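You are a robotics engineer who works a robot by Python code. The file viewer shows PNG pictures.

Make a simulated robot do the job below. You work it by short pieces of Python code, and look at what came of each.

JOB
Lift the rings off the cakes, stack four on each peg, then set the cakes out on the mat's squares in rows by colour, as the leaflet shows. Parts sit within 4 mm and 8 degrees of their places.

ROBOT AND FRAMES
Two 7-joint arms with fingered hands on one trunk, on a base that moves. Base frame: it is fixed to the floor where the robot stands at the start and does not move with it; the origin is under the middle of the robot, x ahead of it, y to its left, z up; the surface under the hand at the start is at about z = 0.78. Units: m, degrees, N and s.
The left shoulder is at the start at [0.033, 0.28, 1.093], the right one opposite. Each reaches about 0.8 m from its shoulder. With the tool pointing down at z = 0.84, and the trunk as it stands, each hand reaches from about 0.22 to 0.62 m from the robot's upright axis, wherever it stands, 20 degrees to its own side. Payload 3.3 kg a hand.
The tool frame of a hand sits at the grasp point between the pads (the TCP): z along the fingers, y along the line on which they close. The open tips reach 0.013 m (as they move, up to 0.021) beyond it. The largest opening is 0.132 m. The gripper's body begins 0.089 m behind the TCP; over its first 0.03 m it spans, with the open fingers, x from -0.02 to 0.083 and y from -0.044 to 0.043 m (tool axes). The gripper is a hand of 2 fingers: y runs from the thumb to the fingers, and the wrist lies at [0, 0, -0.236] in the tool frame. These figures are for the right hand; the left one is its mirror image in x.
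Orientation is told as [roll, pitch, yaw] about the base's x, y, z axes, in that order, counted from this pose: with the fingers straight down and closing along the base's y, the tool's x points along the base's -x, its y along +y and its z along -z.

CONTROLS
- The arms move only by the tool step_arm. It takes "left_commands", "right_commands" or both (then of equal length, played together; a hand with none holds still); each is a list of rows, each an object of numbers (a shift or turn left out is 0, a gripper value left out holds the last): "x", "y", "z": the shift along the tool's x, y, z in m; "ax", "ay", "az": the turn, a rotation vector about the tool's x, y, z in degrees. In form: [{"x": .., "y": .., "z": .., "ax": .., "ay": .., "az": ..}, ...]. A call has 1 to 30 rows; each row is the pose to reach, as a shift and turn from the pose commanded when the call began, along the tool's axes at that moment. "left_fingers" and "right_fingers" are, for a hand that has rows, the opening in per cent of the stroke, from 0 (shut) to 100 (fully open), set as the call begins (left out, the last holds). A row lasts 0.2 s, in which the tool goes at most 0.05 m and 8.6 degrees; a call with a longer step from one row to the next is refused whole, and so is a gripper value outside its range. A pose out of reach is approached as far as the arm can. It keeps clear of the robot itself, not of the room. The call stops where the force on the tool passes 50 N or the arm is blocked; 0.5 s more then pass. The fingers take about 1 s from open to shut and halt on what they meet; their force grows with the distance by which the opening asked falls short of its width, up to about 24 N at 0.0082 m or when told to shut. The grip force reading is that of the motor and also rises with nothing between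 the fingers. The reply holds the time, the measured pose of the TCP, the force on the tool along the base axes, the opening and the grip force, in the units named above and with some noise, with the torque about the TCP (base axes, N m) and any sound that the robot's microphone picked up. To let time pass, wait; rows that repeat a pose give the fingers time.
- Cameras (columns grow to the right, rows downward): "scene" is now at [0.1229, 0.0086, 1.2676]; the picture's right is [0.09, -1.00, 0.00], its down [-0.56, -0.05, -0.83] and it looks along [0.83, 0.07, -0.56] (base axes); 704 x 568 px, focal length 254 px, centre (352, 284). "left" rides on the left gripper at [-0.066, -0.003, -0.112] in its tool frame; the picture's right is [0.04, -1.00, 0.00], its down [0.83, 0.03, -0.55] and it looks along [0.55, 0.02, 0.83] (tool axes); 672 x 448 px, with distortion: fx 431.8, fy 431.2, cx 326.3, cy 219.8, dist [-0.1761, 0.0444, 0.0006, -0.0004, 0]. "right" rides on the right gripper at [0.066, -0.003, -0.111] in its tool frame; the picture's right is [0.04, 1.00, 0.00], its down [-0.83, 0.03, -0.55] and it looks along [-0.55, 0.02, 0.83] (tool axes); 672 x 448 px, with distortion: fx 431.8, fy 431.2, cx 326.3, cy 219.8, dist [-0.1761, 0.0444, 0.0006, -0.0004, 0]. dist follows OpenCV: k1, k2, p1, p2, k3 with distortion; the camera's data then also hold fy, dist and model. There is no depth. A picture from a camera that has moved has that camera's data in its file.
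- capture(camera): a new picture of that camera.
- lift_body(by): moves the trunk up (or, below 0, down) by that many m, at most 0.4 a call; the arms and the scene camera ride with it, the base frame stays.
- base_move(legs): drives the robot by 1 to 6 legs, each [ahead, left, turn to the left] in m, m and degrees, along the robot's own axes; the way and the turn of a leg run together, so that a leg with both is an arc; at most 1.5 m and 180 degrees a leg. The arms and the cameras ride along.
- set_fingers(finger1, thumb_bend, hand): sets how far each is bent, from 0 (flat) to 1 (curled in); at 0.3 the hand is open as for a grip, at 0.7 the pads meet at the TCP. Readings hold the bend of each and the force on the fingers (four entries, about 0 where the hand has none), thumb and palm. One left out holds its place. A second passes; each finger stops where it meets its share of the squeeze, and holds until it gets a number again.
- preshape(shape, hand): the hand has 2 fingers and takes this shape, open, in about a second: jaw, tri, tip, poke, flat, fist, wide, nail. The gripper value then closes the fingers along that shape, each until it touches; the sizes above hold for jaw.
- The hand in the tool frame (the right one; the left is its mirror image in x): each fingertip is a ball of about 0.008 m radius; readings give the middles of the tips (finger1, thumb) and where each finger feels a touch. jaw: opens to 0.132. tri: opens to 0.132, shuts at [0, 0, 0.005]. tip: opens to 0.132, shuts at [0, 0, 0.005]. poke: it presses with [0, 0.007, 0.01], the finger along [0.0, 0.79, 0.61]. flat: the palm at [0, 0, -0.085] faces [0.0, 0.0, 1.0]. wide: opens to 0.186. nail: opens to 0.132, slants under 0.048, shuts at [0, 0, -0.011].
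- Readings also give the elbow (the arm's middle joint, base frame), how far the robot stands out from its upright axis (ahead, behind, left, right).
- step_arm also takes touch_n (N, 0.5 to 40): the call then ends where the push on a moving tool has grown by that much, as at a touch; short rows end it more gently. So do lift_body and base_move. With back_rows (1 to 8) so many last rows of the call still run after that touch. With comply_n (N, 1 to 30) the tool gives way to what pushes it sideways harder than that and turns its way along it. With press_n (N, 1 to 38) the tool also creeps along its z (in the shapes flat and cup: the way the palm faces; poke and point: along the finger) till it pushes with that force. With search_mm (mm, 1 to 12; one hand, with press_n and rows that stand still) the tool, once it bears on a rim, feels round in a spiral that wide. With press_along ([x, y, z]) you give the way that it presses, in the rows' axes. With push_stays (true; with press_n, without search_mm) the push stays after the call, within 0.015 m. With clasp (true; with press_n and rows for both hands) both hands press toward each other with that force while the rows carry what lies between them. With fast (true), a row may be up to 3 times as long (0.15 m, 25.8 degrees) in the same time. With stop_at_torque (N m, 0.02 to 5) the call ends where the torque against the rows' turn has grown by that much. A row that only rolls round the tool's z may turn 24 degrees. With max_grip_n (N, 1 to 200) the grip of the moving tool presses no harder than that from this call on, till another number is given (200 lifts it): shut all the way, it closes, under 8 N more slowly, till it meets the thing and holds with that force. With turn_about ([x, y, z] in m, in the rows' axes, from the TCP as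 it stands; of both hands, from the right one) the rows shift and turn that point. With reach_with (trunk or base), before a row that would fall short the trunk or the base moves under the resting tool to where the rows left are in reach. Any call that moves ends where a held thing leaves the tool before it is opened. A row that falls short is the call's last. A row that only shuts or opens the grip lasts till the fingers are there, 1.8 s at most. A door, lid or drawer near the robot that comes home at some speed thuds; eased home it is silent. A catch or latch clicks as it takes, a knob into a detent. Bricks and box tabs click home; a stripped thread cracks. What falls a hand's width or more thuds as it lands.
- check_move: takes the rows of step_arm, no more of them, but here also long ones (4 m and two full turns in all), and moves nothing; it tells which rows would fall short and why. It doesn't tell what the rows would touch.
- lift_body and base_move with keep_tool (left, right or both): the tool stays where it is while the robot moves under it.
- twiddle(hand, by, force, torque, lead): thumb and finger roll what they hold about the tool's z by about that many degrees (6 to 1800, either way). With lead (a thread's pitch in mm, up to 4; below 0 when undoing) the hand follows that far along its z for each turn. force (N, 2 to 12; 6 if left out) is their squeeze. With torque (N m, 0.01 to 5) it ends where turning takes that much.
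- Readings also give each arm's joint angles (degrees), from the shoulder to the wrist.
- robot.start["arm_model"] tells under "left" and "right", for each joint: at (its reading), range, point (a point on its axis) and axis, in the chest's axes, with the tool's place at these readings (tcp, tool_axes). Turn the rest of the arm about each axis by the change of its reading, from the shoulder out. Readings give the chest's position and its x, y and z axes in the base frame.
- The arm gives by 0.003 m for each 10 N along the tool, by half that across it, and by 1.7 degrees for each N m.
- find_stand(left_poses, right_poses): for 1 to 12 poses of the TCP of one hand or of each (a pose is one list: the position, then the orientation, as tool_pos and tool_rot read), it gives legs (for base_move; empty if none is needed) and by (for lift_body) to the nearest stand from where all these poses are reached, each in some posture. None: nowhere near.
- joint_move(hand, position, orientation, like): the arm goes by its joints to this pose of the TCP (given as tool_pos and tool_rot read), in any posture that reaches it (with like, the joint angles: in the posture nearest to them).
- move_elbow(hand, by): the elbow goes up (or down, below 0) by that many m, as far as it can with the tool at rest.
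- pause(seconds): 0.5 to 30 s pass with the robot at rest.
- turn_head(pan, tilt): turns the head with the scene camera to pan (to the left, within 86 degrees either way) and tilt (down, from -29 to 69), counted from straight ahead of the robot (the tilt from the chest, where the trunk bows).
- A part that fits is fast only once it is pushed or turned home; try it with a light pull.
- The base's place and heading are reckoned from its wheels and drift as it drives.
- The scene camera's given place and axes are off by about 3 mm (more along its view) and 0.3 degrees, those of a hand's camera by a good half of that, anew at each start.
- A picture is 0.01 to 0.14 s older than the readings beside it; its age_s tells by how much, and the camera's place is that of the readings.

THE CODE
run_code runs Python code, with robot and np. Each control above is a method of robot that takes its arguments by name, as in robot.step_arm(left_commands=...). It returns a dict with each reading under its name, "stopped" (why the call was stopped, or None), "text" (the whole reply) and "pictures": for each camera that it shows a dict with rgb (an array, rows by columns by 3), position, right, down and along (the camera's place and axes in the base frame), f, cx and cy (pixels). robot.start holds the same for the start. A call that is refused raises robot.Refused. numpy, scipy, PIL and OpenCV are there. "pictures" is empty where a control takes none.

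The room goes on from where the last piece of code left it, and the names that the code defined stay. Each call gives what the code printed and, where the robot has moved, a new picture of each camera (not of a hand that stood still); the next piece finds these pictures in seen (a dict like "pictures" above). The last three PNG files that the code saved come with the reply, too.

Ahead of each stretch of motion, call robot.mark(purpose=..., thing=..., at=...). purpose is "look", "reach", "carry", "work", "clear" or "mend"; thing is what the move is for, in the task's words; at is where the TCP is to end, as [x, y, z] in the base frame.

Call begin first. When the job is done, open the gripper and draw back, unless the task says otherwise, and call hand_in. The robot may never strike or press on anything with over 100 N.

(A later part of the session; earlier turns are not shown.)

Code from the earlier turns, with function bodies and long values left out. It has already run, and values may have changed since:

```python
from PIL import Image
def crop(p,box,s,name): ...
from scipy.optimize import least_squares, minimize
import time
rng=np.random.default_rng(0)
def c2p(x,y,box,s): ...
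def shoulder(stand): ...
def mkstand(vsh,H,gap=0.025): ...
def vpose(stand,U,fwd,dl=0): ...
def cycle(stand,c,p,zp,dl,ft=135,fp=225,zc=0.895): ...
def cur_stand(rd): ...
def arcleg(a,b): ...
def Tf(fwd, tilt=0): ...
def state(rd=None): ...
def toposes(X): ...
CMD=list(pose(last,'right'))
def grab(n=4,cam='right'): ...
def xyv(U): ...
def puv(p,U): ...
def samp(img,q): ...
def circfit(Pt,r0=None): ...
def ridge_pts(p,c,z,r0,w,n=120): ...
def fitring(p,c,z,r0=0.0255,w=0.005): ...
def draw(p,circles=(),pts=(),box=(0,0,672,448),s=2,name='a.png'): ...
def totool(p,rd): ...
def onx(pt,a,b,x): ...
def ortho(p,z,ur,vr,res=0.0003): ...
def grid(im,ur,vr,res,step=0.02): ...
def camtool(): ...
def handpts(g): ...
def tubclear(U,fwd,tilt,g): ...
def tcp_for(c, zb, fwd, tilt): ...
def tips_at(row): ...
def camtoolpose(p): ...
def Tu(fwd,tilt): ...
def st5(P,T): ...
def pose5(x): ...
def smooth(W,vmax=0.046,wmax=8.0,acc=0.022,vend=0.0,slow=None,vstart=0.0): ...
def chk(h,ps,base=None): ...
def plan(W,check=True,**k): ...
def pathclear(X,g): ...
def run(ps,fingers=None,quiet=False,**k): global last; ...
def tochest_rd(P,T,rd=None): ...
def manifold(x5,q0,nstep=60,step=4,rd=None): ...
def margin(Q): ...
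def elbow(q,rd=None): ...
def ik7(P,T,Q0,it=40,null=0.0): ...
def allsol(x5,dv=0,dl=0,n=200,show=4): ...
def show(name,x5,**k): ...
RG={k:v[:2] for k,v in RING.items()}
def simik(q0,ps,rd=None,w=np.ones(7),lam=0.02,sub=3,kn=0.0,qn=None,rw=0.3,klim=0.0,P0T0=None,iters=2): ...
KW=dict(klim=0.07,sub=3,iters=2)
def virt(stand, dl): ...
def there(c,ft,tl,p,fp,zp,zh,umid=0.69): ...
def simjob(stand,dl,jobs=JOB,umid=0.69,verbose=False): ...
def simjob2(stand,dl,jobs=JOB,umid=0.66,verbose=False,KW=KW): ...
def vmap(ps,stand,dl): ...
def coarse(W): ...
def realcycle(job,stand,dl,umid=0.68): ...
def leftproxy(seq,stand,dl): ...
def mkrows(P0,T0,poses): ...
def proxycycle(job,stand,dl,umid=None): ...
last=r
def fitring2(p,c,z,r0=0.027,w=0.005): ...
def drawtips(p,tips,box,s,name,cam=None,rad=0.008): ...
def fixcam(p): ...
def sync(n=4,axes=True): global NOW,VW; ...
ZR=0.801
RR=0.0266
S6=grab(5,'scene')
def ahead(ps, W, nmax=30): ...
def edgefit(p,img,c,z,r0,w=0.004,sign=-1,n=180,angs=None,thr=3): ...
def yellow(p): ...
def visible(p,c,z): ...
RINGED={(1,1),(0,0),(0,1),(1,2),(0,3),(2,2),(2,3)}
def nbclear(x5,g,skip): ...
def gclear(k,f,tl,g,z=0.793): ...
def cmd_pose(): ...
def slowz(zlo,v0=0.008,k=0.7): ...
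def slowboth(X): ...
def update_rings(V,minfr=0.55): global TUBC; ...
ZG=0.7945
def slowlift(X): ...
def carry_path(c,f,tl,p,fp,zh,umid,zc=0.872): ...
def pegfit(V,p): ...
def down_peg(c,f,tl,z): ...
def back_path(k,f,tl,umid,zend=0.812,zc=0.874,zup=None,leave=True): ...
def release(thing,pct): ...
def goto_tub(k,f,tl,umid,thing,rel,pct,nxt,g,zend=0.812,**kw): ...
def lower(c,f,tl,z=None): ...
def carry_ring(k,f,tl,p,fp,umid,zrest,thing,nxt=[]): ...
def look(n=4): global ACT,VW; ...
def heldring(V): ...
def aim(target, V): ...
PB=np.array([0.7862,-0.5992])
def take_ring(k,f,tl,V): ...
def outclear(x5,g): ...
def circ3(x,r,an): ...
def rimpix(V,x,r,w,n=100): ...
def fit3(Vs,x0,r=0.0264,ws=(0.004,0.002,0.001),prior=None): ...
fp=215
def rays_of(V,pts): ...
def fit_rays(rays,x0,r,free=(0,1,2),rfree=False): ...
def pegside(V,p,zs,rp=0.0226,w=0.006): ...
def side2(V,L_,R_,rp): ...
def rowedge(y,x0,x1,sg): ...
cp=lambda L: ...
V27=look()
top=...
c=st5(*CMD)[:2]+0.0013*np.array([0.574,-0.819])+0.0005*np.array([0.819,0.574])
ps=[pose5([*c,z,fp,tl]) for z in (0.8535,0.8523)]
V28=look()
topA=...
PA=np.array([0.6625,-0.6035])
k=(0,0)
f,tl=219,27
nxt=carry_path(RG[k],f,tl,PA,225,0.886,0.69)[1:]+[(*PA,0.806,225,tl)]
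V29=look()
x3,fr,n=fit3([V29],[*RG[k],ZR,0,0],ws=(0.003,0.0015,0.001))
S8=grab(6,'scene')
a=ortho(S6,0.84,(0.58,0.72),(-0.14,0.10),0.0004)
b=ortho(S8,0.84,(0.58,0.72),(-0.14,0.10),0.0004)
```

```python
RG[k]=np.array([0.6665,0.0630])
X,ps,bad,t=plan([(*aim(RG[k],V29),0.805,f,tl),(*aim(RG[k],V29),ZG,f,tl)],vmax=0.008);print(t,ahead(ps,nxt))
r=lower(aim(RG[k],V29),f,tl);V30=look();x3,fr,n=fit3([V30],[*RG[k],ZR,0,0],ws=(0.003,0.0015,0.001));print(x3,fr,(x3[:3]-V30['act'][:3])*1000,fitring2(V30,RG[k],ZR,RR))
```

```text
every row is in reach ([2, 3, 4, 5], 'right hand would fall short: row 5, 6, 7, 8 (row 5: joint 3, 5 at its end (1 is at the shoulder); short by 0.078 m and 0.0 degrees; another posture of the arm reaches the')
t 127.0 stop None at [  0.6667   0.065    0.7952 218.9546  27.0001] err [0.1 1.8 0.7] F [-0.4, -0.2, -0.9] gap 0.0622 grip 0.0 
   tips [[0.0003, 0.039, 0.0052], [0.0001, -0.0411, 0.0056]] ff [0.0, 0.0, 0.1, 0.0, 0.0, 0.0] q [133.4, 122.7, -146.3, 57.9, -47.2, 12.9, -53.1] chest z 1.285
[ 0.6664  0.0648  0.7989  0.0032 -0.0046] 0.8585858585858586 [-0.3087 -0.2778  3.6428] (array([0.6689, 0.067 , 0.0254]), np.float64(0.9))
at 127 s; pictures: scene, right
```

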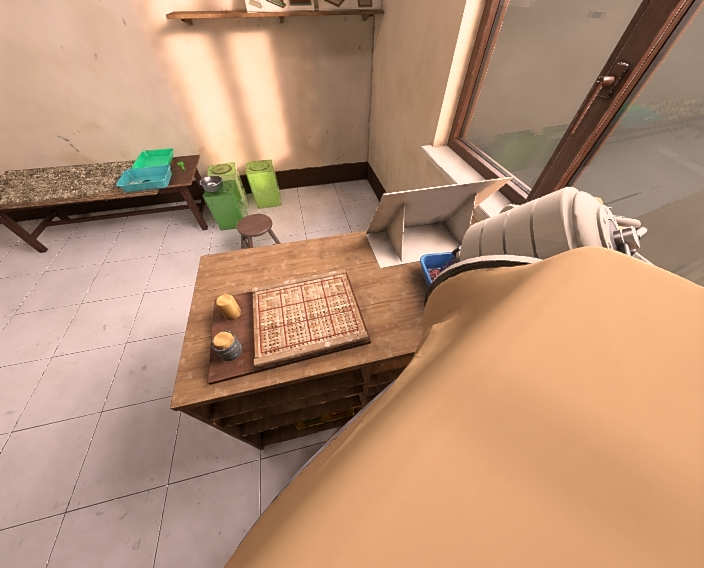

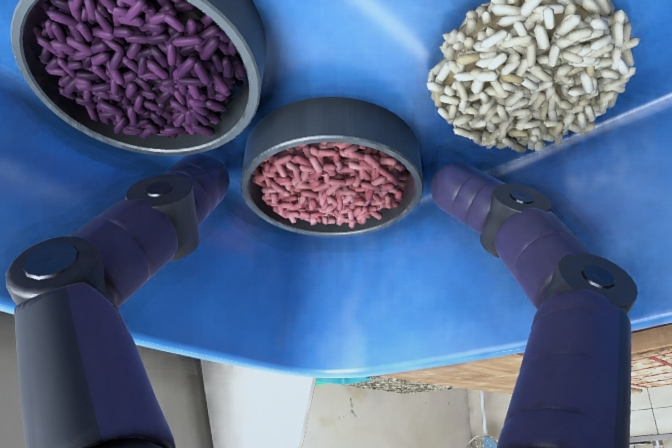

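```python
print('cam own',st5(*camtoolpose(grab(1))),'reading',V30['act'],'cmd',st5(*CMD))
Q,e=manifold(st5(*CMD),last['right_joint angles'],60,4)
for q in Q[::4]:
    if margin(q)>-20: print('  ',q.round(),round(margin(q)),elbow(q).round(3))
c=st5(*CMD)[:2]
for umid in (0.62,0.66,0.70,0.74):
    for zc in (0.866,0.875):
        X,ps,bad,t=plan(carry_path(c,f,tl,PA,225,0.886,umid,zc),slow=slowlift);print(umid,zc,len(ps),bad,t[30:140] if bad else ahead(ps,[(*PA,0.806,225,tl)]))
```

```text
cam own [  0.6679   0.064    0.7949 219.0308  26.9853] reading [  0.6668   0.065    0.7952 218.9927  26.9927] cmd [  0.6667   0.0632   0.7945 219.      27.    ]
   [ 118.  112. -163.   66.  -18.   22.  -27.] -16 [0.919 0.09  1.214]
   [ 123.  116. -157.   64.  -29.   20.  -36.] -10 [0.93  0.091 1.2  ]
   [ 128.  119. -152.   62.  -38.   16.  -44.] -5 [0.938 0.088 1.184]
   [ 134.  123. -146.   59.  -47.   12.  -53.] 1 [0.943 0.083 1.168]
   [ 139.  126. -140.   55.  -55.    6.  -61.] 7 [0.946 0.077 1.152]
   [ 145.  129. -133.   52.  -62.   -1.  -69.] 14 [0.946 0.068 1.138]
   [ 150.  131. -126.   48.  -67.   -9.  -76.] 16 [0.945 0.059 1.125]
   [ 155.  134. -118.   45.  -72.  -19.  -83.] 12 [0.942 0.049 1.113]
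   [ 160.  136. -109.   43.  -74.  -29.  -90.] 10 [0.94  0.039 1.103]
   [ 165.  138. -101.   41.  -76.  -39.  -96.] 5 [0.936 0.029 1.094]
   [ 169.  140.  -92.   41.  -76.  -49. -103.] 1 [0.933 0.017 1.084]
   [ 174.  141.  -84.   42.  -76.  -60. -109.] -4 [0.928 0.004 1.076]
   [ 179.  143.  -76.   44.  -73.  -70. -117.] -9 [ 0.922 -0.012  1.067]
   [ 185.  145.  -70.   47.  -69.  -78. -126.] -15 [ 0.915 -0.029  1.06 ]
   [ 189.  147.  -66.   52.  -62.  -85. -136.] -19 [ 0.906 -0.048  1.055]
0.62 0.866 21 [11, 12, 13, 14, 15, 16, 17, 18, 19, 20, 21] ow 11, 12, 13, 14, 15, 16, 17, 18, 19, 20, 21 (row 11: joint 1, 3, 5 at its end (1 is at the shoulder); short 
0.62 0.875 21 [11, 12, 13, 14, 15, 16, 17, 18, 19, 20, 21] ow 11, 12, 13, 14, 15, 16, 17, 18, 19, 20, 21 (row 11: joint 1, 3, 5 at its end (1 is at the shoulder); short 
0.66 0.866 21 [12, 13, 14, 15, 16, 17, 18, 19, 20, 21] ow 12, 13, 14, 15, 16, 17, 18, 19, 20, 21 (row 12: joint 1, 3, 5 at its end (1 is at the shoulder); short by 0
0.66 0.875 21 [12, 13, 14, 15, 16, 17, 18, 19, 20, 21] ow 12, 13, 14, 15, 16, 17, 18, 19, 20, 21 (row 12: joint 3, 5 at its end (1 is at the shoulder); short by 0.04
0.7 0.866 21 [12, 13, 14, 15, 16, 17, 18, 19, 20, 21] ow 12, 13, 14, 15, 16, 17, 18, 19, 20, 21 (row 12: joint 3, 5 at its end (1 is at the shoulder); short by 0.04
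0.7 0.875 21 [12, 13, 14, 15, 16, 17, 18, 19, 20, 21] ow 12, 13, 14, 15, 16, 17, 18, 19, 20, 21 (row 12: joint 3, 5 at its end (1 is at the shoulder); short by 0.03
0.74 0.866 21 [12, 13, 14, 15, 16, 17, 18, 19, 20, 21] ow 12, 13, 14, 15, 16, 17, 18, 19, 20, 21 (row 12: joint 3, 5 at its end (1 is at the shoulder); short by 0.03
0.74 0.875 21 [12, 13, 14, 15, 16, 17, 18, 19, 20, 21] ow 12, 13, 14, 15, 16, 17, 18, 19, 20, 21 (row 12: joint 3, 5 at its end (1 is at the shoulder); short by 0.03
at 127 s; pictures: scene
```

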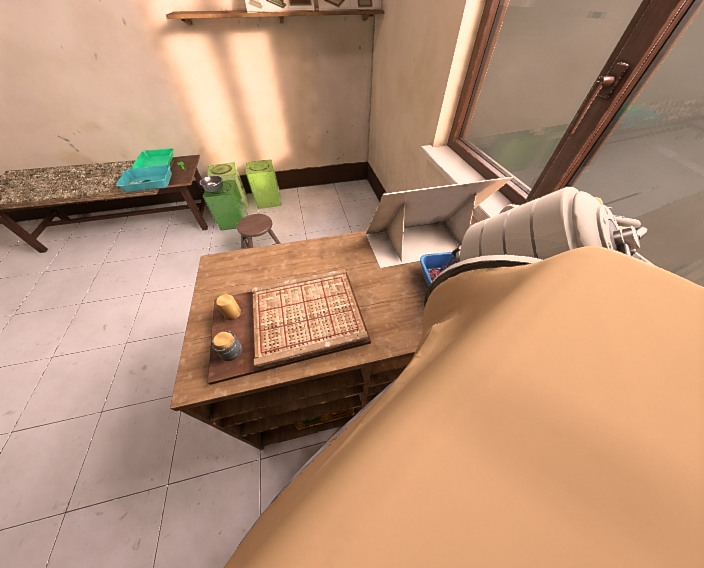

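```python
q0=np.array(last['right_joint angles']);x0=st5(*CMD)
def variant(p):
    u1,z1,f1,t1,u2,z2,f2,t2=p
    return [(*c,0.835,f,tl),(c[0]+(u1-c[0])*0.25,c[1]-0.02,0.866+(z1-0.866)*0.3,f+(f1-f)*0.1,tl),(u1,-0.08,z1,f1,t1),(u2,-0.28,z2,f2,t2),(PA[0],PA[1]+0.03,0.889,225,tl),(*PA,0.886,225,tl)]
res=[];t0=time.time()
for i in range(90):
    p=[rng.uniform(0.66,0.8),rng.uniform(0.87,0.95),rng.uniform(180,250),rng.uniform(10,35),rng.uniform(0.62,0.76),rng.uniform(0.86,0.93),rng.uniform(180,250),rng.uniform(10,35)]
    X=smooth([x0]+[list(w) for w in variant(p)],slow=slowlift);Q,e=simik(q0,[pose5(x) for x in X],**KW)
    res.append((e.max(),np.abs(np.diff(Q,axis=0)).max(),p))
res.sort(key=lambda a:a[0]);print(time.time()-t0)
for e,j,p in res[:12]:
    X,ps,bad,t=plan(variant(p),slow=slowlift);print(round(e,4),round(j),np.round(p,2),len(ps),bad)
```

```text
7.808533668518066
0.0001 22 [  0.66   0.93 203.1   17.06   0.66   0.89 198.12  15.68] 21 []
0.0001 24 [  0.73   0.9  187.92  19.44   0.67   0.9  203.09  20.36] 22 []
0.0001 17 [  0.69   0.91 234.27  15.71   0.72   0.87 217.56  16.24] 21 []
0.0001 13 [  0.66   0.91 225.61  14.6    0.72   0.92 237.33  22.55] 21 []
0.0001 22 [  0.73   0.9  206.08  14.24   0.72   0.87 193.74  21.38] 21 []
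0.0001 20 [  0.67   0.92 182.33  13.42   0.73   0.89 204.34  10.29] 23 []
0.0001 19 [  0.72   0.9  240.97  31.1    0.62   0.92 197.61  17.69] 23 []
0.0001 18 [  0.66   0.9  205.78  21.96   0.63   0.92 231.92  11.  ] 21 []
0.0001 16 [  0.71   0.91 235.67  17.69   0.69   0.89 212.83  27.97] 21 []
0.0001 16 [  0.72   0.91 249.05  27.27   0.73   0.9  245.39  16.91] 22 []
0.0001 15 [  0.69   0.89 226.33  11.01   0.66   0.91 248.86  30.73] 21 []
0.0001 15 [  0.78   0.9  240.71  18.81   0.74   0.87 234.21  20.45] 22 []
at 127 s; pictures: scene
```

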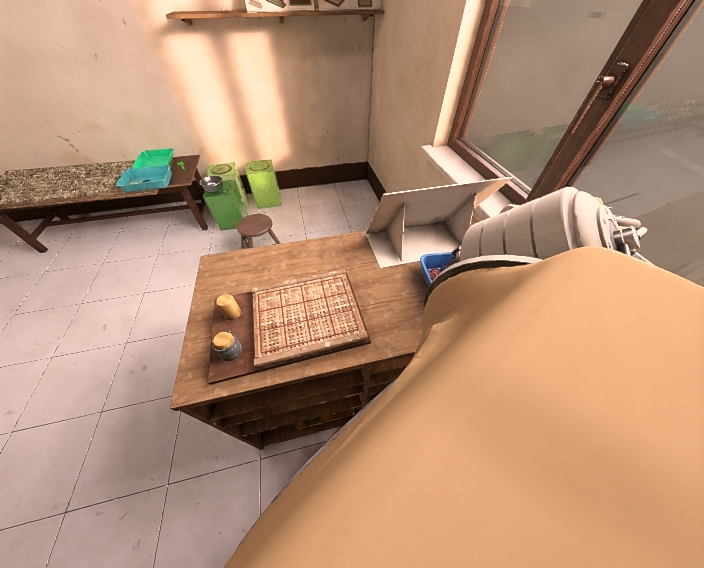

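```python
best=[]
for p in ([0.67,0.915,222,27,0.67,0.905,224,27],[0.67,0.915,222,20,0.68,0.91,224,22],[0.68,0.925,222,22,0.68,0.915,224,24],[0.67,0.91,222,16,0.69,0.91,228,22],[0.70,0.92,228,22,0.69,0.91,228,24]):
    X,ps,bad,t=plan(variant(p),slow=slowlift);Q,e=simik(q0,ps,**KW)
    print(p,bad,round(e.max(),4),np.abs(np.diff(Q,axis=0)).max().round(),margin(Q[5:]).min().round(),Q[-1].round(),ahead(ps,[(*PA,0.806,225,tl)])[0],pathclear(X,0.054))
```

```text
[0.67, 0.915, 222, 27, 0.67, 0.905, 224, 27] [] 0.0002 16.0 3.0 [  85.   13. -116.   56.  -45.   -9.   43.] [] [0.0034 0.0076]
[0.67, 0.915, 222, 20, 0.68, 0.91, 224, 22] [] 0.0001 12.0 11.0 [  85.   13. -115.   56.  -45.   -9.   43.] [] [0.0034 0.0076]
[0.68, 0.925, 222, 22, 0.68, 0.915, 224, 24] [] 0.0001 13.0 12.0 [  85.   13. -115.   56.  -45.   -9.   43.] [] [0.0034 0.0076]
[0.67, 0.91, 222, 16, 0.69, 0.91, 228, 22] [] 0.0001 14.0 12.0 [  85.   13. -115.   56.  -45.   -9.   43.] [] [0.0034 0.0076]
[0.7, 0.92, 228, 22, 0.69, 0.91, 228, 24] [] 0.0001 14.0 11.0 [  85.   13. -115.   56.  -45.   -9.   43.] [] [0.0034 0.0076]
at 127 s; pictures: scene
```

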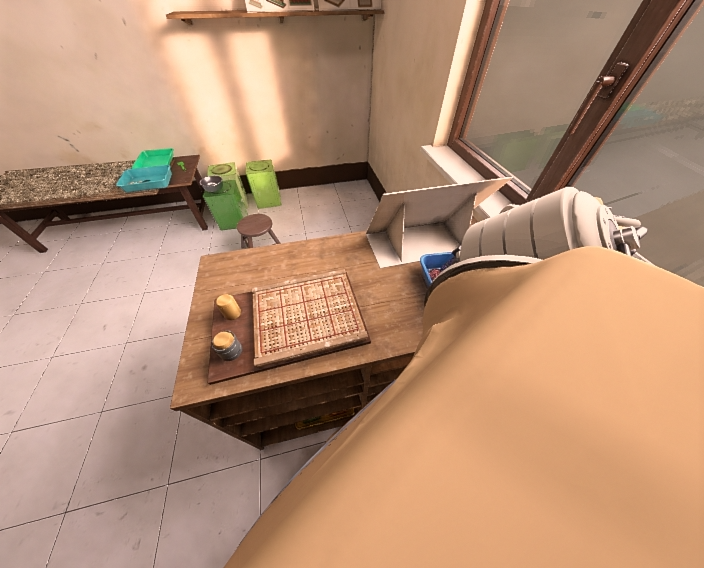

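```python
W=variant([0.67,0.915,222,20,0.68,0.91,224,22]);W[-1]=(*PA,0.885,225,tl)
xl=x0-[0,0,0.0013,0,0]
X=smooth([xl]+[list(w) for w in W],slow=slowlift,vmax=0.042);ps=[pose5(xl)]*5+[pose5(x) for x in X];bad,t=chk('right',ps);print(len(ps),t);assert not bad
robot.mark(purpose="carry",thing="fifth ring",at=list(pose5([*PA,0.806,225,tl])[0]))
r=run(ps,fingers=0,max_grip_n=5);RINGED.discard(k);V31=look();crop(V31,(225,50,445,270),6,'a.png');print(V31['act'],st5(*camtoolpose(grab(1))))
```

```text
28 every row is in reach
t 133.8 stop None at [  0.6641  -0.6032   0.8828 224.9911  27.1003] err [ 1.6  0.3 -2.2] F [-0.3, 0.3, -0.6] gap 0.0505 grip 5.4 
   tips [[-0.0001, 0.0326, 0.0048], [0.0008, -0.0336, 0.0053]] ff [3.9, 0.0, 0.1, 0.1, 4.0, 0.0] q [85.0, 14.8, -115.2, 59.7, -44.5, -10.7, 43.9] chest z 1.2879
[  0.6641  -0.6032   0.8828 225.0057  27.0376] [  0.6651  -0.6034   0.883  225.0202  26.975 ]
at 134 s; pictures: scene, right, a.png
```

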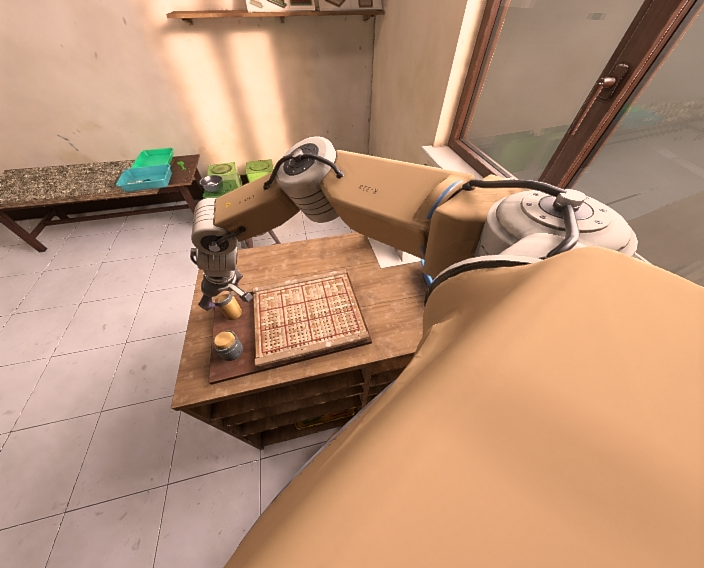

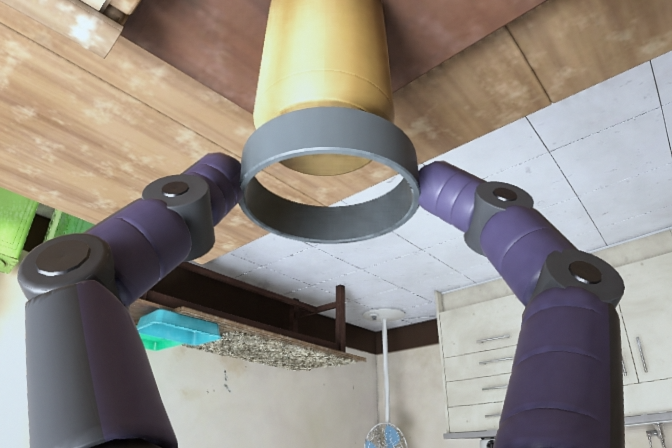

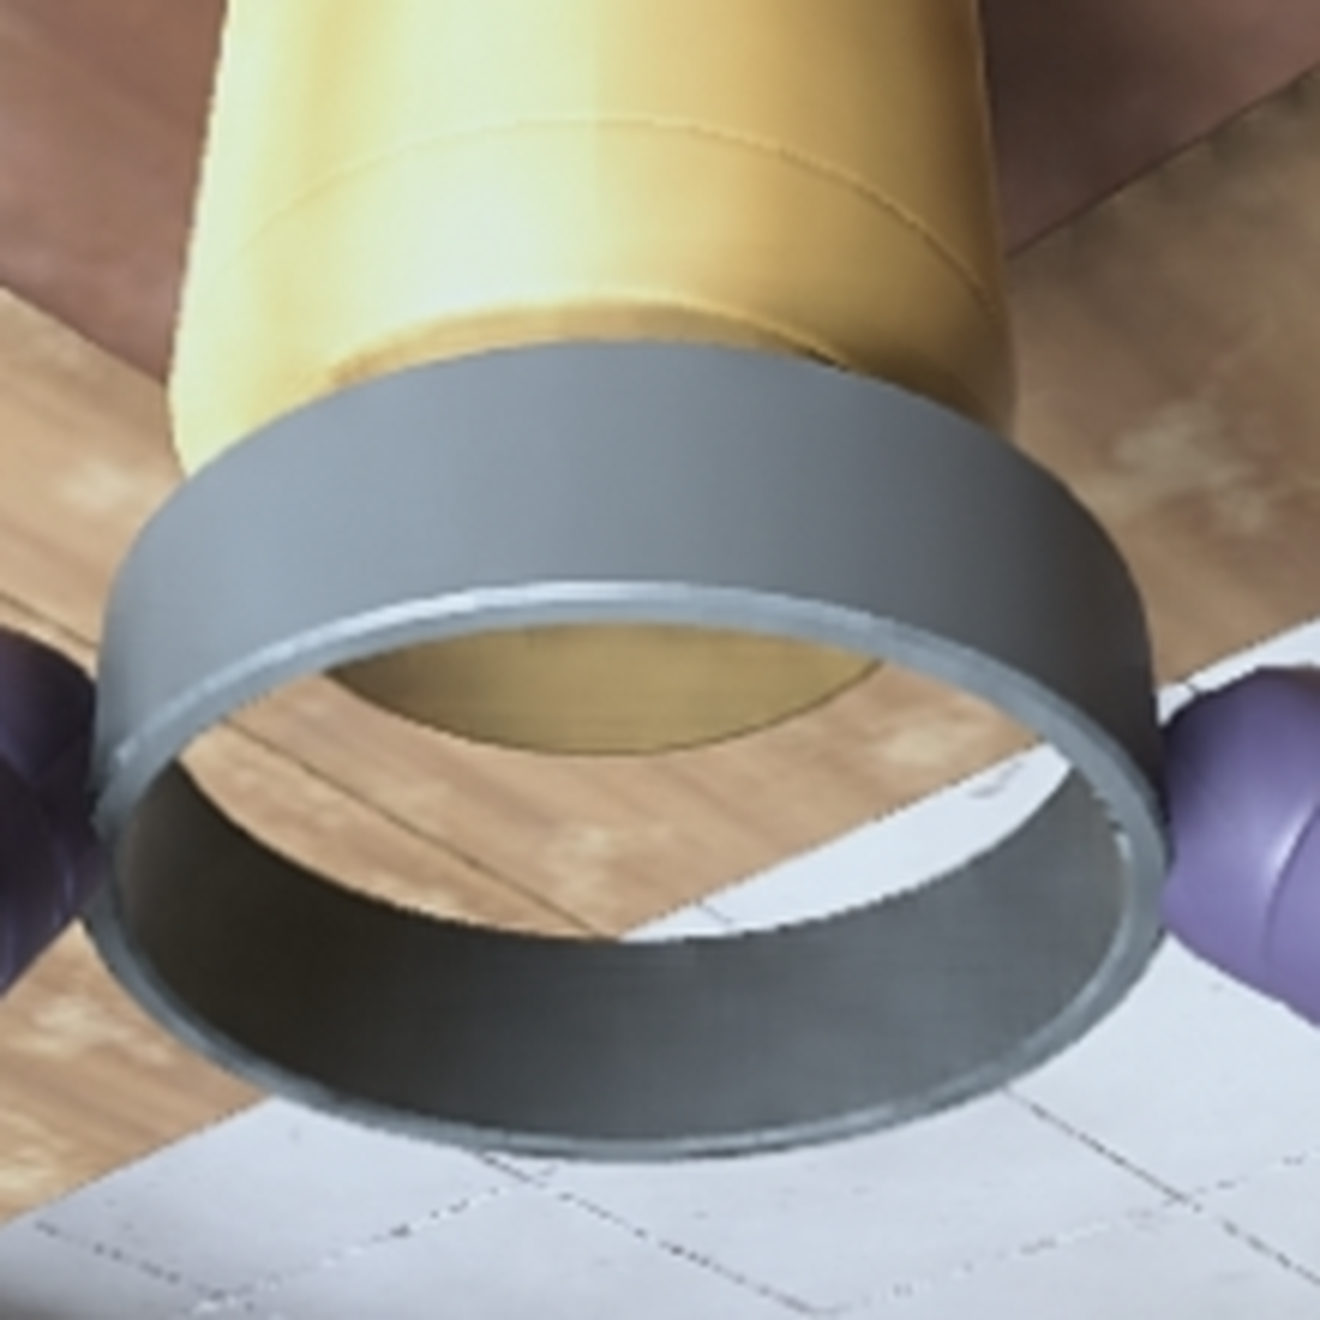

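```python
def fit_ring_edges(V,x0,topo=(),topi=(),boto=(),boti=(),RO=0.0276,RI=0.0252,h=0.0157):
    L=[(topo,RO,0),(topi,RI,0),(boto,RO,-h),(boti,RI,-h)]
    ra=np.concatenate([rays_of(V,a) for a,_,_ in L if len(a)]);rr=np.concatenate([[b]*len(a) for a,b,_ in L]);hh=np.concatenate([[d]*len(a) for a,_,d in L])
    def res(x):
        n=np.array([x[3],x[4],1.]);n/=np.linalg.norm(n);C=x[:3]+hh[:,None]*n;t=((C-ra[:,:3])@n)/(ra[:,3:]@n);P=ra[:,:3]+t[:,None]*ra[:,3:];return np.linalg.norm(P-C,axis=1)-rr
    s=least_squares(res,x0,loss='cauchy',f_scale=0.0003);return s.x,np.abs(s.fun).mean()
# calibration: ring on the near peg
r27=fit_ring_edges(V27,[*PB,0.86,0,0],topo=cp([(98,760),(150,630),(290,525),(450,470),(620,453),(830,485),(1010,570),(1150,690),(1198,820),(1185,940),(1100,1065),(130,950),(240,1075)]),topi=cp([(135,800),(185,685),(330,565),(480,515),(640,503),(840,535),(1010,620),(1125,740),(1160,860),(1130,985),(160,930)]),boto=cp([(190,470),(370,325),(520,277),(660,264),(820,285),(980,355),(1100,455),(1165,580)]));print('V27 ring',r27,V27['act'])
print('V27 top',[fit_rays(rays_of(V27,top),[*PB,0.866,0,0],r_)[0][:3] for r_ in(0.0195,0.02)])
r31=fit_ring_edges(V31,[*PA,0.89,0,0],topo=cp([(87,830),(130,740),(270,640),(430,595),(600,580),(800,603),(980,670),(1120,770),(1172,860),(1160,940),(1080,1035),(900,1125),(650,1163),(400,1135),(200,1050),(100,950)]),topi=cp([(180,760),(330,668),(480,630),(620,622),(780,637),(900,668),(1040,740)]),boto=cp([(110,600),(190,480),(330,392),(480,350),(640,340),(820,365),(980,430),(1100,530),(1148,620)]),boti=cp([(185,770),(290,860),(450,920),(620,941),(800,925),(960,868),(1060,785)]));print('V31 ring',r31,(r31[0][:3]-V31['act'][:3])*1000)
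t31=cp([(335,675),(430,722),(530,748),(620,755),(720,742),(810,708),(880,665),(325,380),(430,325),(590,298),(730,315),(840,360)])
print('V31 top',[fit_rays(rays_of(V31,t31),[*PA,0.866,0,0],r_) for r_ in(0.0195,0.02)])
print('V31 sides',side2(V31,cp([(228,5),(205,150),(182,310)]),cp([(980,5),(995,170),(1008,300)]),0.0235))
```

```text
V27 ring (array([ 0.787 , -0.5964,  0.8613, -0.0429,  0.0388]), np.float64(0.00027896305495031157)) [  0.7873  -0.5958   0.8552 214.9567  15.7572]
V27 top [array([ 0.7871, -0.5984,  0.8683]), array([ 0.7852, -0.6   ,  0.8662])]
V31 ring (array([ 0.6612, -0.6052,  0.8882, -0.0011,  0.0072]), np.float64(0.0006620923649893258)) [-2.8721 -1.9791  5.3443]
V31 top [(array([ 0.6616, -0.6025,  0.8651,  0.    ,  0.    ,  0.0195]), np.float64(0.000101225360796055)), (array([ 0.6597, -0.6046,  0.8627,  0.    ,  0.    ,  0.02  ]), np.float64(0.00010376894878664361))]
V31 sides [ 0.6637 -0.5999]
at 134 s; pictures: none, as the robot has not moved
```

```python
def down_peg(c,f,tl,z,zs=0.879):
    sl=lambda X:np.minimum(0.0045+np.abs(X[:,2]-0.873)*0.3,0.004+(X[:,2]-z)*0.6)
    return plan([(*c,zs,f,tl),(*c,z,f,tl)],slow=sl,vmax=0.016)
c=aim(V31['act'][:2]+[0.0013,0.0039],V31);print(c)
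X,ps,bad,t=down_peg(c,225,tl,0.8075,0.881);print(X[:,:3].round(4),t);assert not bad
r=run(ps);V32=look()
```

```text
[ 0.6646 -0.5994]
[[ 0.6646 -0.5994  0.8806]
 [ 0.6646 -0.5994  0.8751]
 [ 0.6646 -0.5994  0.8706]
 [ 0.6646 -0.5994  0.8651]
 [ 0.6646 -0.5994  0.8577]
 [ 0.6646 -0.5994  0.848 ]
 [ 0.6646 -0.5994  0.8351]
 [ 0.6646 -0.5994  0.8211]
 [ 0.6646 -0.5994  0.8125]
 [ 0.6646 -0.5994  0.8075]] every row is in reach
t 136.5 stop None at [  0.6631  -0.599    0.8069 225.0367  27.1006] err [-1.5  0.5 -0.6] F [0.7, 0.5, 0.6] gap 0.0505 grip 4.9 
   tips [[-0.0001, 0.0326, 0.0048], [0.0001, -0.0334, 0.0045]] ff [4.3, 0.1, 0.0, 0.1, 4.1, 0.0] q [73.9, 9.3, -117.4, 44.0, -35.5, -8.0, 37.8] chest z 1.2879
at 136 s; pictures: scene, right
```

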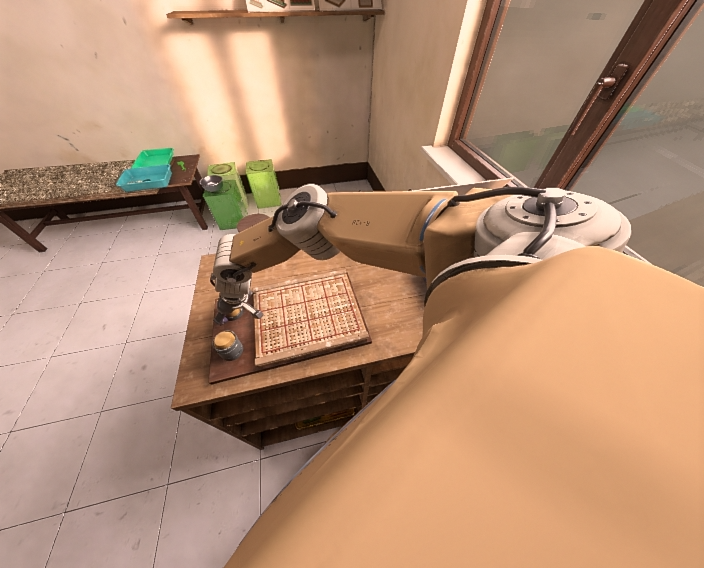

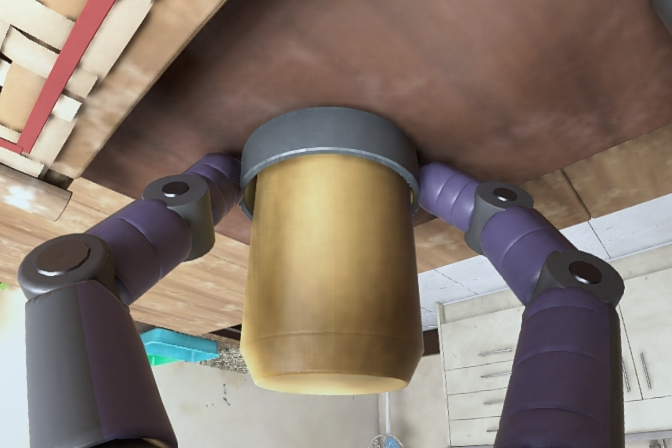

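```python
def back_path2(x0,k,f,tl,um,zm,tm,zend=0.812,c=None):
    f0=x0[3]+360*round((200-x0[3])/360);t0_=x0[4];c=RG[k] if c is None else c
    g=lambda s:f0+(f-f0)*s;h=lambda s:t0_+(tl-t0_)*s
    peg=x0[1]<-0.55
    if peg:
        b=-np.array([np.cos(np.radians(f0)),np.sin(np.radians(f0))])*np.sign(-np.sin(np.radians(f0)))
        W=[(x0[0],x0[1],max(0.862,x0[2]+0.014),f0,t0_),(x0[0]+0.015*b[0],x0[1]+0.015*b[1],0.886,f0,t0_)]
    else: W=[(x0[0],x0[1],x0[2]+0.018,f0,t0_),(x0[0]+(um-x0[0])*0.08,x0[1]+0.025,0.872,g(0.02),h(0.02))]
    ve=c[1]-(0.04 if c[1]>0.09 else 0.028);v0=W[-1][1];e=(c[0]+(um-c[0])*0.12,ve,0.872+(zm-0.875)*0.2,g(0.985),tl)
    for s in (0.36,0.72): W.append((um+(1-s)**2*(x0[0]-um)+s**2*0.6*(c[0]-um),v0+(ve-v0)*s,zm-(0.004 if s<0.5 else 0),g(s),h(s)+tm))
    return W+[e,(*c,0.842,f,tl),(*c,zend,f,tl)]
def carry_path2(c,f,tl,p,fp,zh,um,zm,tm,tp=None):
    tp=tl if tp is None else tp;g=lambda s:f+(fp-f)*s;h=lambda s:tl+(tp-tl)*s
    v0=c[1]-(0.04 if c[1]>0.09 else 0.025);ve=p[1]+0.03
    W=[(*c,0.836,f,tl),(c[0]+(um-c[0])*0.12,v0,0.87+(zm-0.875)*0.2,g(0.015),tl)]
    for s in (0.28,0.64): W.append((um+s**2*(p[0]-um)+(1-s)**2*0.6*(c[0]-um),v0+(ve-v0)*s,zm-(0.004 if s>0.5 else 0),g(s),h(s)+tm))
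    return W+[(p[0]+(um-p[0])*0.05,ve,zh+0.006,g(0.98),tp),(*p,zh,fp,tp)]
def score(Q,e,skip=0): return min(margin(Q[skip:]).min(),20)-max(np.abs(np.diff(Q,axis=0)).max()-14,0)*0.7-e.max()*1500
def choose_back(k,f,tl,nxtW,ums=(0.66,0.70,0.75),zms=(0.885,0.905,0.925),tms=(0,-8),zend=0.812,top=3):
    x0=st5(*CMD);x0[3]+=360*round((200-x0[3])/360);q0=last['right_joint angles'];out=[]
    for um in ums:
        for zm in zms:
            for tm in tms:
                W=back_path2(x0,k,f,tl,um,zm,tm,zend);X=smooth([x0]+W,slow=slowboth)
                Q,e=simik(q0,[pose5(x) for x in list(X)+[[*RG[k],ZG,f,tl]]],**KW)
                out.append((score(Q,e,2)-(zm-0.885)*60-abs(tm)*0.15-abs(um-0.72)*10,(um,zm,tm),W,Q[-1],margin(Q).min()))
    out.sort(key=lambda a:-a[0])
    for o in out[:top]: print('  ',round(o[0],1),o[1],o[3].round(),round(o[4]))
    return out
for k,f,tl in (((0,3),129,27),((0,1),135,22),((1,2),129,22),((1,2),140,15)):
    print(k,f,tl,gclear(k,f,tl,0.062,ZG));o=choose_back(k,f,tl,None)
```

```text
(0, 3) 129 27 (np.float64(2.5), np.float64(6.5), np.float64(6.7))
   -3.2 (0.7, 0.925, 0) [ 136.  124. -146.   48.  -38.  -19.   21.] 0
   -3.8 (0.75, 0.925, 0) [ 136.  124. -146.   48.  -38.  -19.   21.] 0
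   -3.9 (0.7, 0.925, -8) [ 136.  124. -146.   48.  -38.  -19.   21.] 0
(0, 1) 135 22 (np.float64(3.9), np.float64(7.8), np.float64(3.2))
   12.3 (0.66, 0.885, 0) [  65.   91. -134.   78.  -18.  -11.   81.] 13
   12.1 (0.7, 0.885, 0) [  66.   91. -135.   78.  -18.  -11.   81.] 12
   10.7 (0.75, 0.885, 0) [  67.   91. -136.   78.  -18.  -11.   81.] 11
(1, 2) 129 22 (np.float64(6.9), np.float64(46.2), np.float64(8.4))
   -1.9 (0.7, 0.905, 0) [ 110.  122. -147.   80.  -35.  -21.   51.] 0
   -2.3 (0.66, 0.905, 0) [ 110.  122. -147.   80.  -35.  -21.   51.] 0
   -2.3 (0.75, 0.905, 0) [ 110.  122. -147.   80.  -35.  -21.   51.] 0
(1, 2) 140 15 (np.float64(18.7), np.float64(57.7), np.float64(3.8))
   -1.4 (0.75, 0.885, 0) [ 108.  119. -147.   72.  -36.   -6.   40.] 0
   -1.6 (0.7, 0.885, 0) [ 108.  119. -147.   72.  -36.   -6.   40.] 0
   -1.6 (0.75, 0.925, 0) [ 111.  121. -145.   71.  -40.   -8.   37.] 2
at 136 s; pictures: none, as the robot has not moved
```

```python
def choose_carry(x0,q0,p,fp,zh,ums=(0.66,0.70,0.75),zms=(0.885,0.905,0.925),tms=(0,-8),tp=None,top=3,vmax=0.044):
    out=[];f,tl=x0[3],x0[4]
    for um in ums:
        for zm in zms:
            for tm in tms:
                W=carry_path2(x0[:2],f,tl,p,fp,zh,um,zm,tm,tp);X=smooth([x0]+W,slow=slowlift,vmax=vmax)
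                Q,e=simik(q0,[pose5(x) for x in X],**KW)
                out.append((score(Q,e,6)-(zm-0.885)*60-abs(tm)*0.15-abs(um-0.72)*10,(um,zm,tm),W,Q[-1],margin(Q[6:]).min(),np.abs(np.diff(Q,axis=0)).max(),len(X)))
    out.sort(key=lambda a:-a[0])
    for o in out[:top]: print('  carry',round(o[0],1),o[1],o[3].round(),'m',round(o[4]),'jump',round(o[5]),'rows',o[6])
    return out
k,f,tl=(0,3),129,27
o=choose_back(k,f,tl,None);Wb=o[0][2]
oc=choose_carry(np.r_[RG[k],ZG,f,tl],o[0][3],PA,222,0.885)
X,ps,bad,t=plan(Wb,slow=slowboth);print(len(ps),t,pathclear(X,0.062),ahead(ps,[(*RG[k],ZG,f,tl)]+oc[0][2]+[(*PA,0.823,222,tl)]));print(X.round(3))
```

```text
-3.2 (0.7, 0.925, 0) [ 136.  124. -146.   48.  -38.  -19.   21.] 0
   -3.8 (0.75, 0.925, 0) [ 136.  124. -146.   48.  -38.  -19.   21.] 0
   -3.9 (0.7, 0.925, -8) [ 136.  124. -146.   48.  -38.  -19.   21.] 0
  carry 9.2 (0.75, 0.905, 0) [  85.   12. -117.   57.  -45.  -10.   47.] m 11 jump 14 rows 26
  carry 8.2 (0.7, 0.905, 0) [  85.   13. -116.   57.  -45.  -10.   47.] m 10 jump 13 rows 26
  carry 7.5 (0.7, 0.925, 0) [  85.   13. -116.   57.  -46.  -10.   47.] m 10 jump 13 rows 26
25 every row is in reach [0.0059 0.0099] ([], 'every row is in reach')
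[[  0.665  -0.599   0.821 225.     27.   ]
 [  0.665  -0.599   0.849 225.     27.   ]
 [  0.675  -0.588   0.887 224.995  27.   ]
 [  0.679  -0.546   0.9   222.07   27.   ]
 [  0.681  -0.502   0.908 217.04   27.   ]
 [  0.682  -0.457   0.913 211.308  27.   ]
 [  0.682  -0.413   0.916 205.3    27.   ]
 [  0.683  -0.369   0.919 199.258  27.   ]
 [  0.684  -0.324   0.92  193.404  27.   ]
 [  0.685  -0.28    0.921 187.974  27.   ]
 [  0.687  -0.235   0.922 182.614  27.   ]
 [  0.689  -0.191   0.923 177.239  27.   ]
 [  0.69   -0.146   0.924 171.87   27.   ]
 [  0.692  -0.102   0.925 166.528  27.   ]
 [  0.693  -0.057   0.925 161.234  27.   ]
 [  0.693  -0.013   0.925 156.01   27.   ]
 [  0.693   0.032   0.923 150.537  27.   ]
 [  0.692   0.076   0.918 144.791  27.   ]
 [  0.692   0.12    0.91  139.233  27.   ]
 [  0.69    0.163   0.899 134.351  27.   ]
 [  0.689   0.205   0.885 130.853  27.   ]
 [  0.688   0.241   0.863 129.377  27.   ]
 [  0.688   0.253   0.838 129.     27.   ]
 [  0.688   0.253   0.821 129.     27.   ]
 [  0.688   0.253   0.812 129.     27.   ]]
at 136 s; pictures: scene
```

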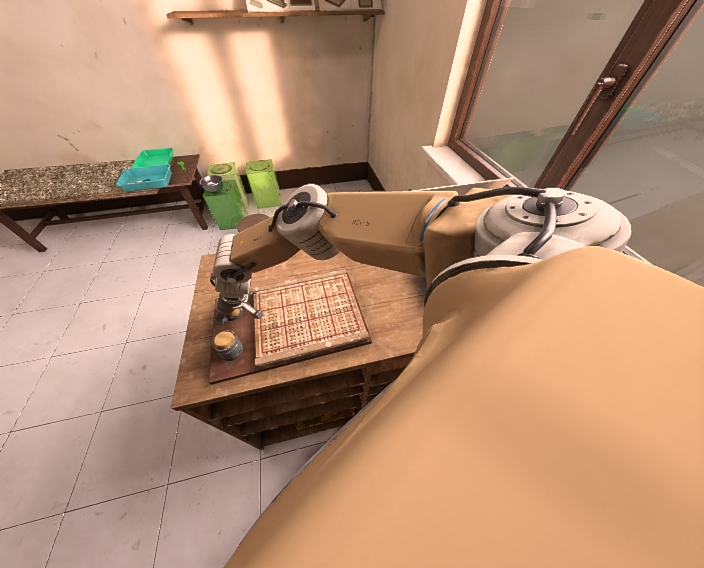

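```python
def slowboth(X):
    tub=X[:,1]>-0.1
    return np.where(tub,0.008+np.maximum(X[:,2]-0.818,0)*0.45,0.010+np.maximum(X[:,2]-0.80,0)*0.6)
def go_back(Wb,k,f,tl,thing,rel,pct,g):
    X,ps,bad,t=plan(Wb,slow=slowboth);pc=pathclear(X,g);print(len(ps),t,pc);assert not bad and pc[1]>0.002
    release(rel,pct)
    robot.mark(purpose="reach",thing=thing,at=list(pose5([*RG[k],ZG,f,tl])[0]))
    return run(ps)
r=go_back(Wb,k,f,tl,"sixth ring","fifth ring",47.5,0.062)
V33=look();x3,fr,n=fit3([V33],[*RG[k],ZR,0,0],ws=(0.004,0.0015,0.001));print(x3,fr,fitring2(V33,RG[k],ZR,RR),RG[k],V33['act'])
```

```text
26 every row is in reach [0.0059 0.0099]
t 137.4 stop None at [  0.6629  -0.5991   0.807  224.9911  27.1003] err [-1.7  0.3 -0.5] F [-0.2, 0.3, -0.1] gap 0.0627 grip 0.1 
   tips [[0.0001, 0.0387, 0.0058], [0.0, -0.0396, 0.0049]] ff [0.1, 0.0, 0.0, 0.0, 0.0, 0.0] q [73.9, 9.3, -117.4, 43.9, -35.5, -8.0, 37.8] chest z 1.2879
t 143.8 stop None at [  0.6884   0.254    0.8135 129.2     27.    ] err [0.8 1.  1.5] F [0.0, 0.7, 0.1] gap 0.0629 grip 0.1 
   tips [[0.0006, 0.041, 0.0053], [0.0, -0.0396, 0.0049]] ff [0.1, 0.1, 0.0, 0.1, 0.0, 0.0] q [124.7, 120.2, -145.4, 55.8, -37.7, -15.8, 32.5] chest z 1.2864
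[ 0.6876  0.256   0.8007  0.0004 -0.0105] 0.95 (array([0.6879, 0.2558, 0.0263]), np.float64(0.9833333333333333)) [0.6876 0.253 ] [  0.6884   0.254    0.8135 129.2009  27.0524]
at 144 s; pictures: scene, right
```

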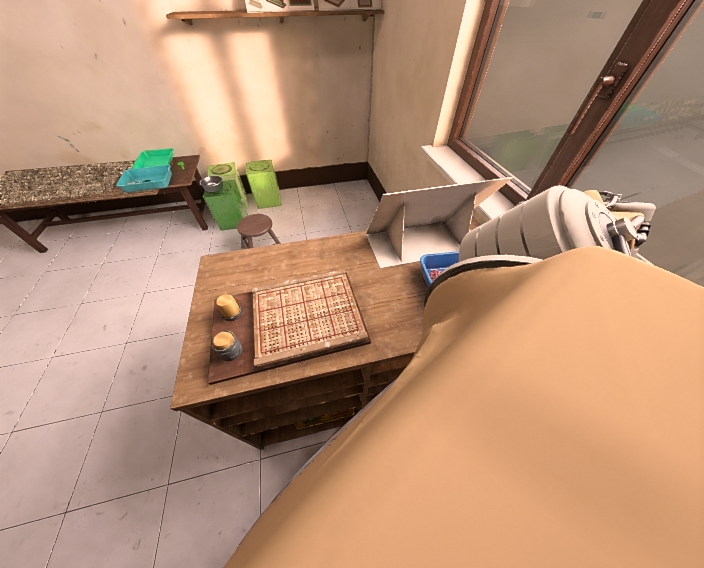

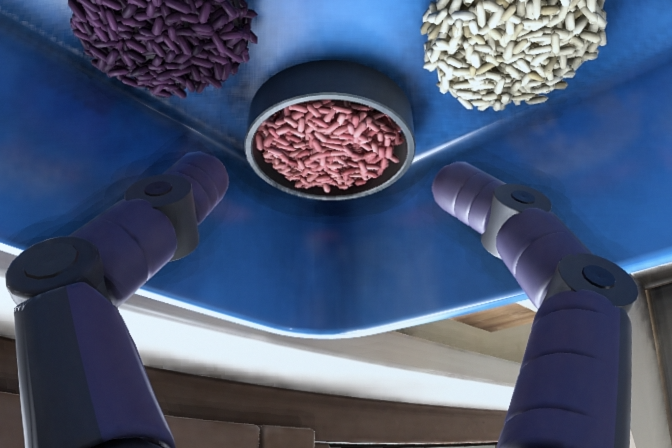

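```python
RG[k]=np.array([0.6876,0.2560])
def take_flat(k,f,tl,V):
    r=lower(aim(RG[k],V),f,tl,0.7938);V=look();x3,fr,n=fit3([V],[*RG[k],ZR,0,0],ws=(0.003,0.0015,0.001));d=(x3[:3]-V['act'][:3])*1000
    fw=np.array([np.cos(np.radians(f)),np.sin(np.radians(f))]);print(x3,round(fr,2),'fwd %.1f left %.1f up %.1f'%(d[:2]@fw,d[:2]@[-fw[1],fw[0]],d[2]));return V,d
V34,d=take_flat(k,f,tl,V33)
oc=choose_carry(st5(*CMD),last['right_joint angles'],PA,222,0.885)
```

```text
t 144.9 stop None at [  0.689    0.2564   0.7938 129.2     27.    ] err [1.8 0.9 0. ] F [-0.6, 0.4, 0.0] gap 0.0629 grip 0.1 
   tips [[0.0006, 0.041, 0.0053], [0.0, -0.0396, 0.0049]] ff [0.1, 0.0, 0.0, 0.0, 0.0, 0.0] q [134.1, 122.7, -147.3, 49.0, -37.1, -17.1, 23.7] chest z 1.2864
[ 0.6884  0.2554  0.7991  0.0005 -0.0073] 0.98 fwd -0.4 left 1.1 up 5.2
  carry 9.7 (0.7, 0.905, 0) [  85.   11. -117.   55.  -46.   -9.   47.] m 11 jump 13 rows 26
  carry 9.2 (0.75, 0.905, 0) [  85.   11. -117.   55.  -45.   -9.   47.] m 11 jump 14 rows 26
  carry 8.4 (0.75, 0.885, -8) [  85.   11. -117.   55.  -45.   -8.   47.] m 11 jump 15 rows 26
at 145 s; pictures: scene, right
```

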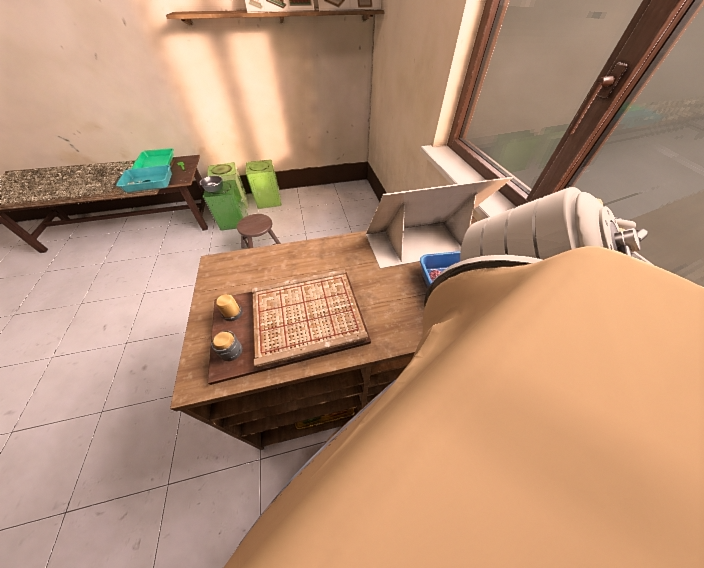

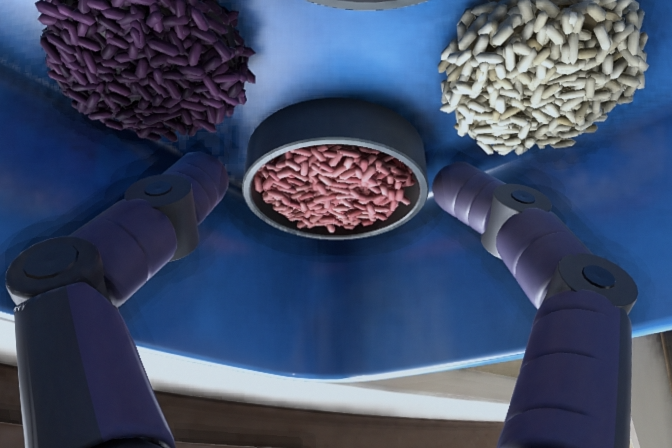

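```python
PA=np.array([0.6625,-0.6015])
def go_carry(W,thing,target,force,after,g=0.054,vmax=0.044):
    X,ps,bad,t=plan(W,slow=slowlift,vmax=vmax);ah=ahead(ps,after);pc=pathclear(X,g);print(len(ps),t,pc,ah)
    assert not bad and not ah[0] and len(ps)<30
    robot.mark(purpose="carry",thing=thing,at=list(pose5(target)[0]))
    return run([tuple(CMD)]+ps,fingers=0,max_grip_n=force)
oc=choose_carry(st5(*CMD),last['right_joint angles'],PA,222,0.885,top=1)
r=go_carry(oc[0][2],"sixth ring",[*PA,0.823,222,tl],5,[(*PA,0.823,222,tl)]);RINGED.discard(k)
V35=look();crop(V35,(225,50,445,270),6,'a.png');print(V35['act'],st5(*camtoolpose(grab(1))))
```

```text
carry 9.7 (0.7, 0.905, 0) [  85.   12. -117.   55.  -46.   -9.   47.] m 11 jump 13 rows 26
26 every row is in reach [0.0037 0.0078] ([], 'every row is in reach')
t 151.9 stop None at [  0.6609  -0.6015   0.8859 221.9     26.9   ] err [-1.6 -0.   0.9] F [-0.9, -0.4, 0.0] gap 0.051 grip 5.1 
   tips [[0.0007, 0.0343, 0.0056], [0.0, -0.0339, 0.0054]] ff [4.1, 0.1, 0.0, 0.1, 4.3, 0.0] q [85.3, 14.2, -114.2, 59.2, -46.9, -11.9, 46.8] chest z 1.2852
[  0.6609  -0.6015   0.8859 221.8747  26.9473] [  0.6629  -0.6014   0.8854 221.8493  26.9946]
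at 152 s; pictures: scene, right, a.png
```

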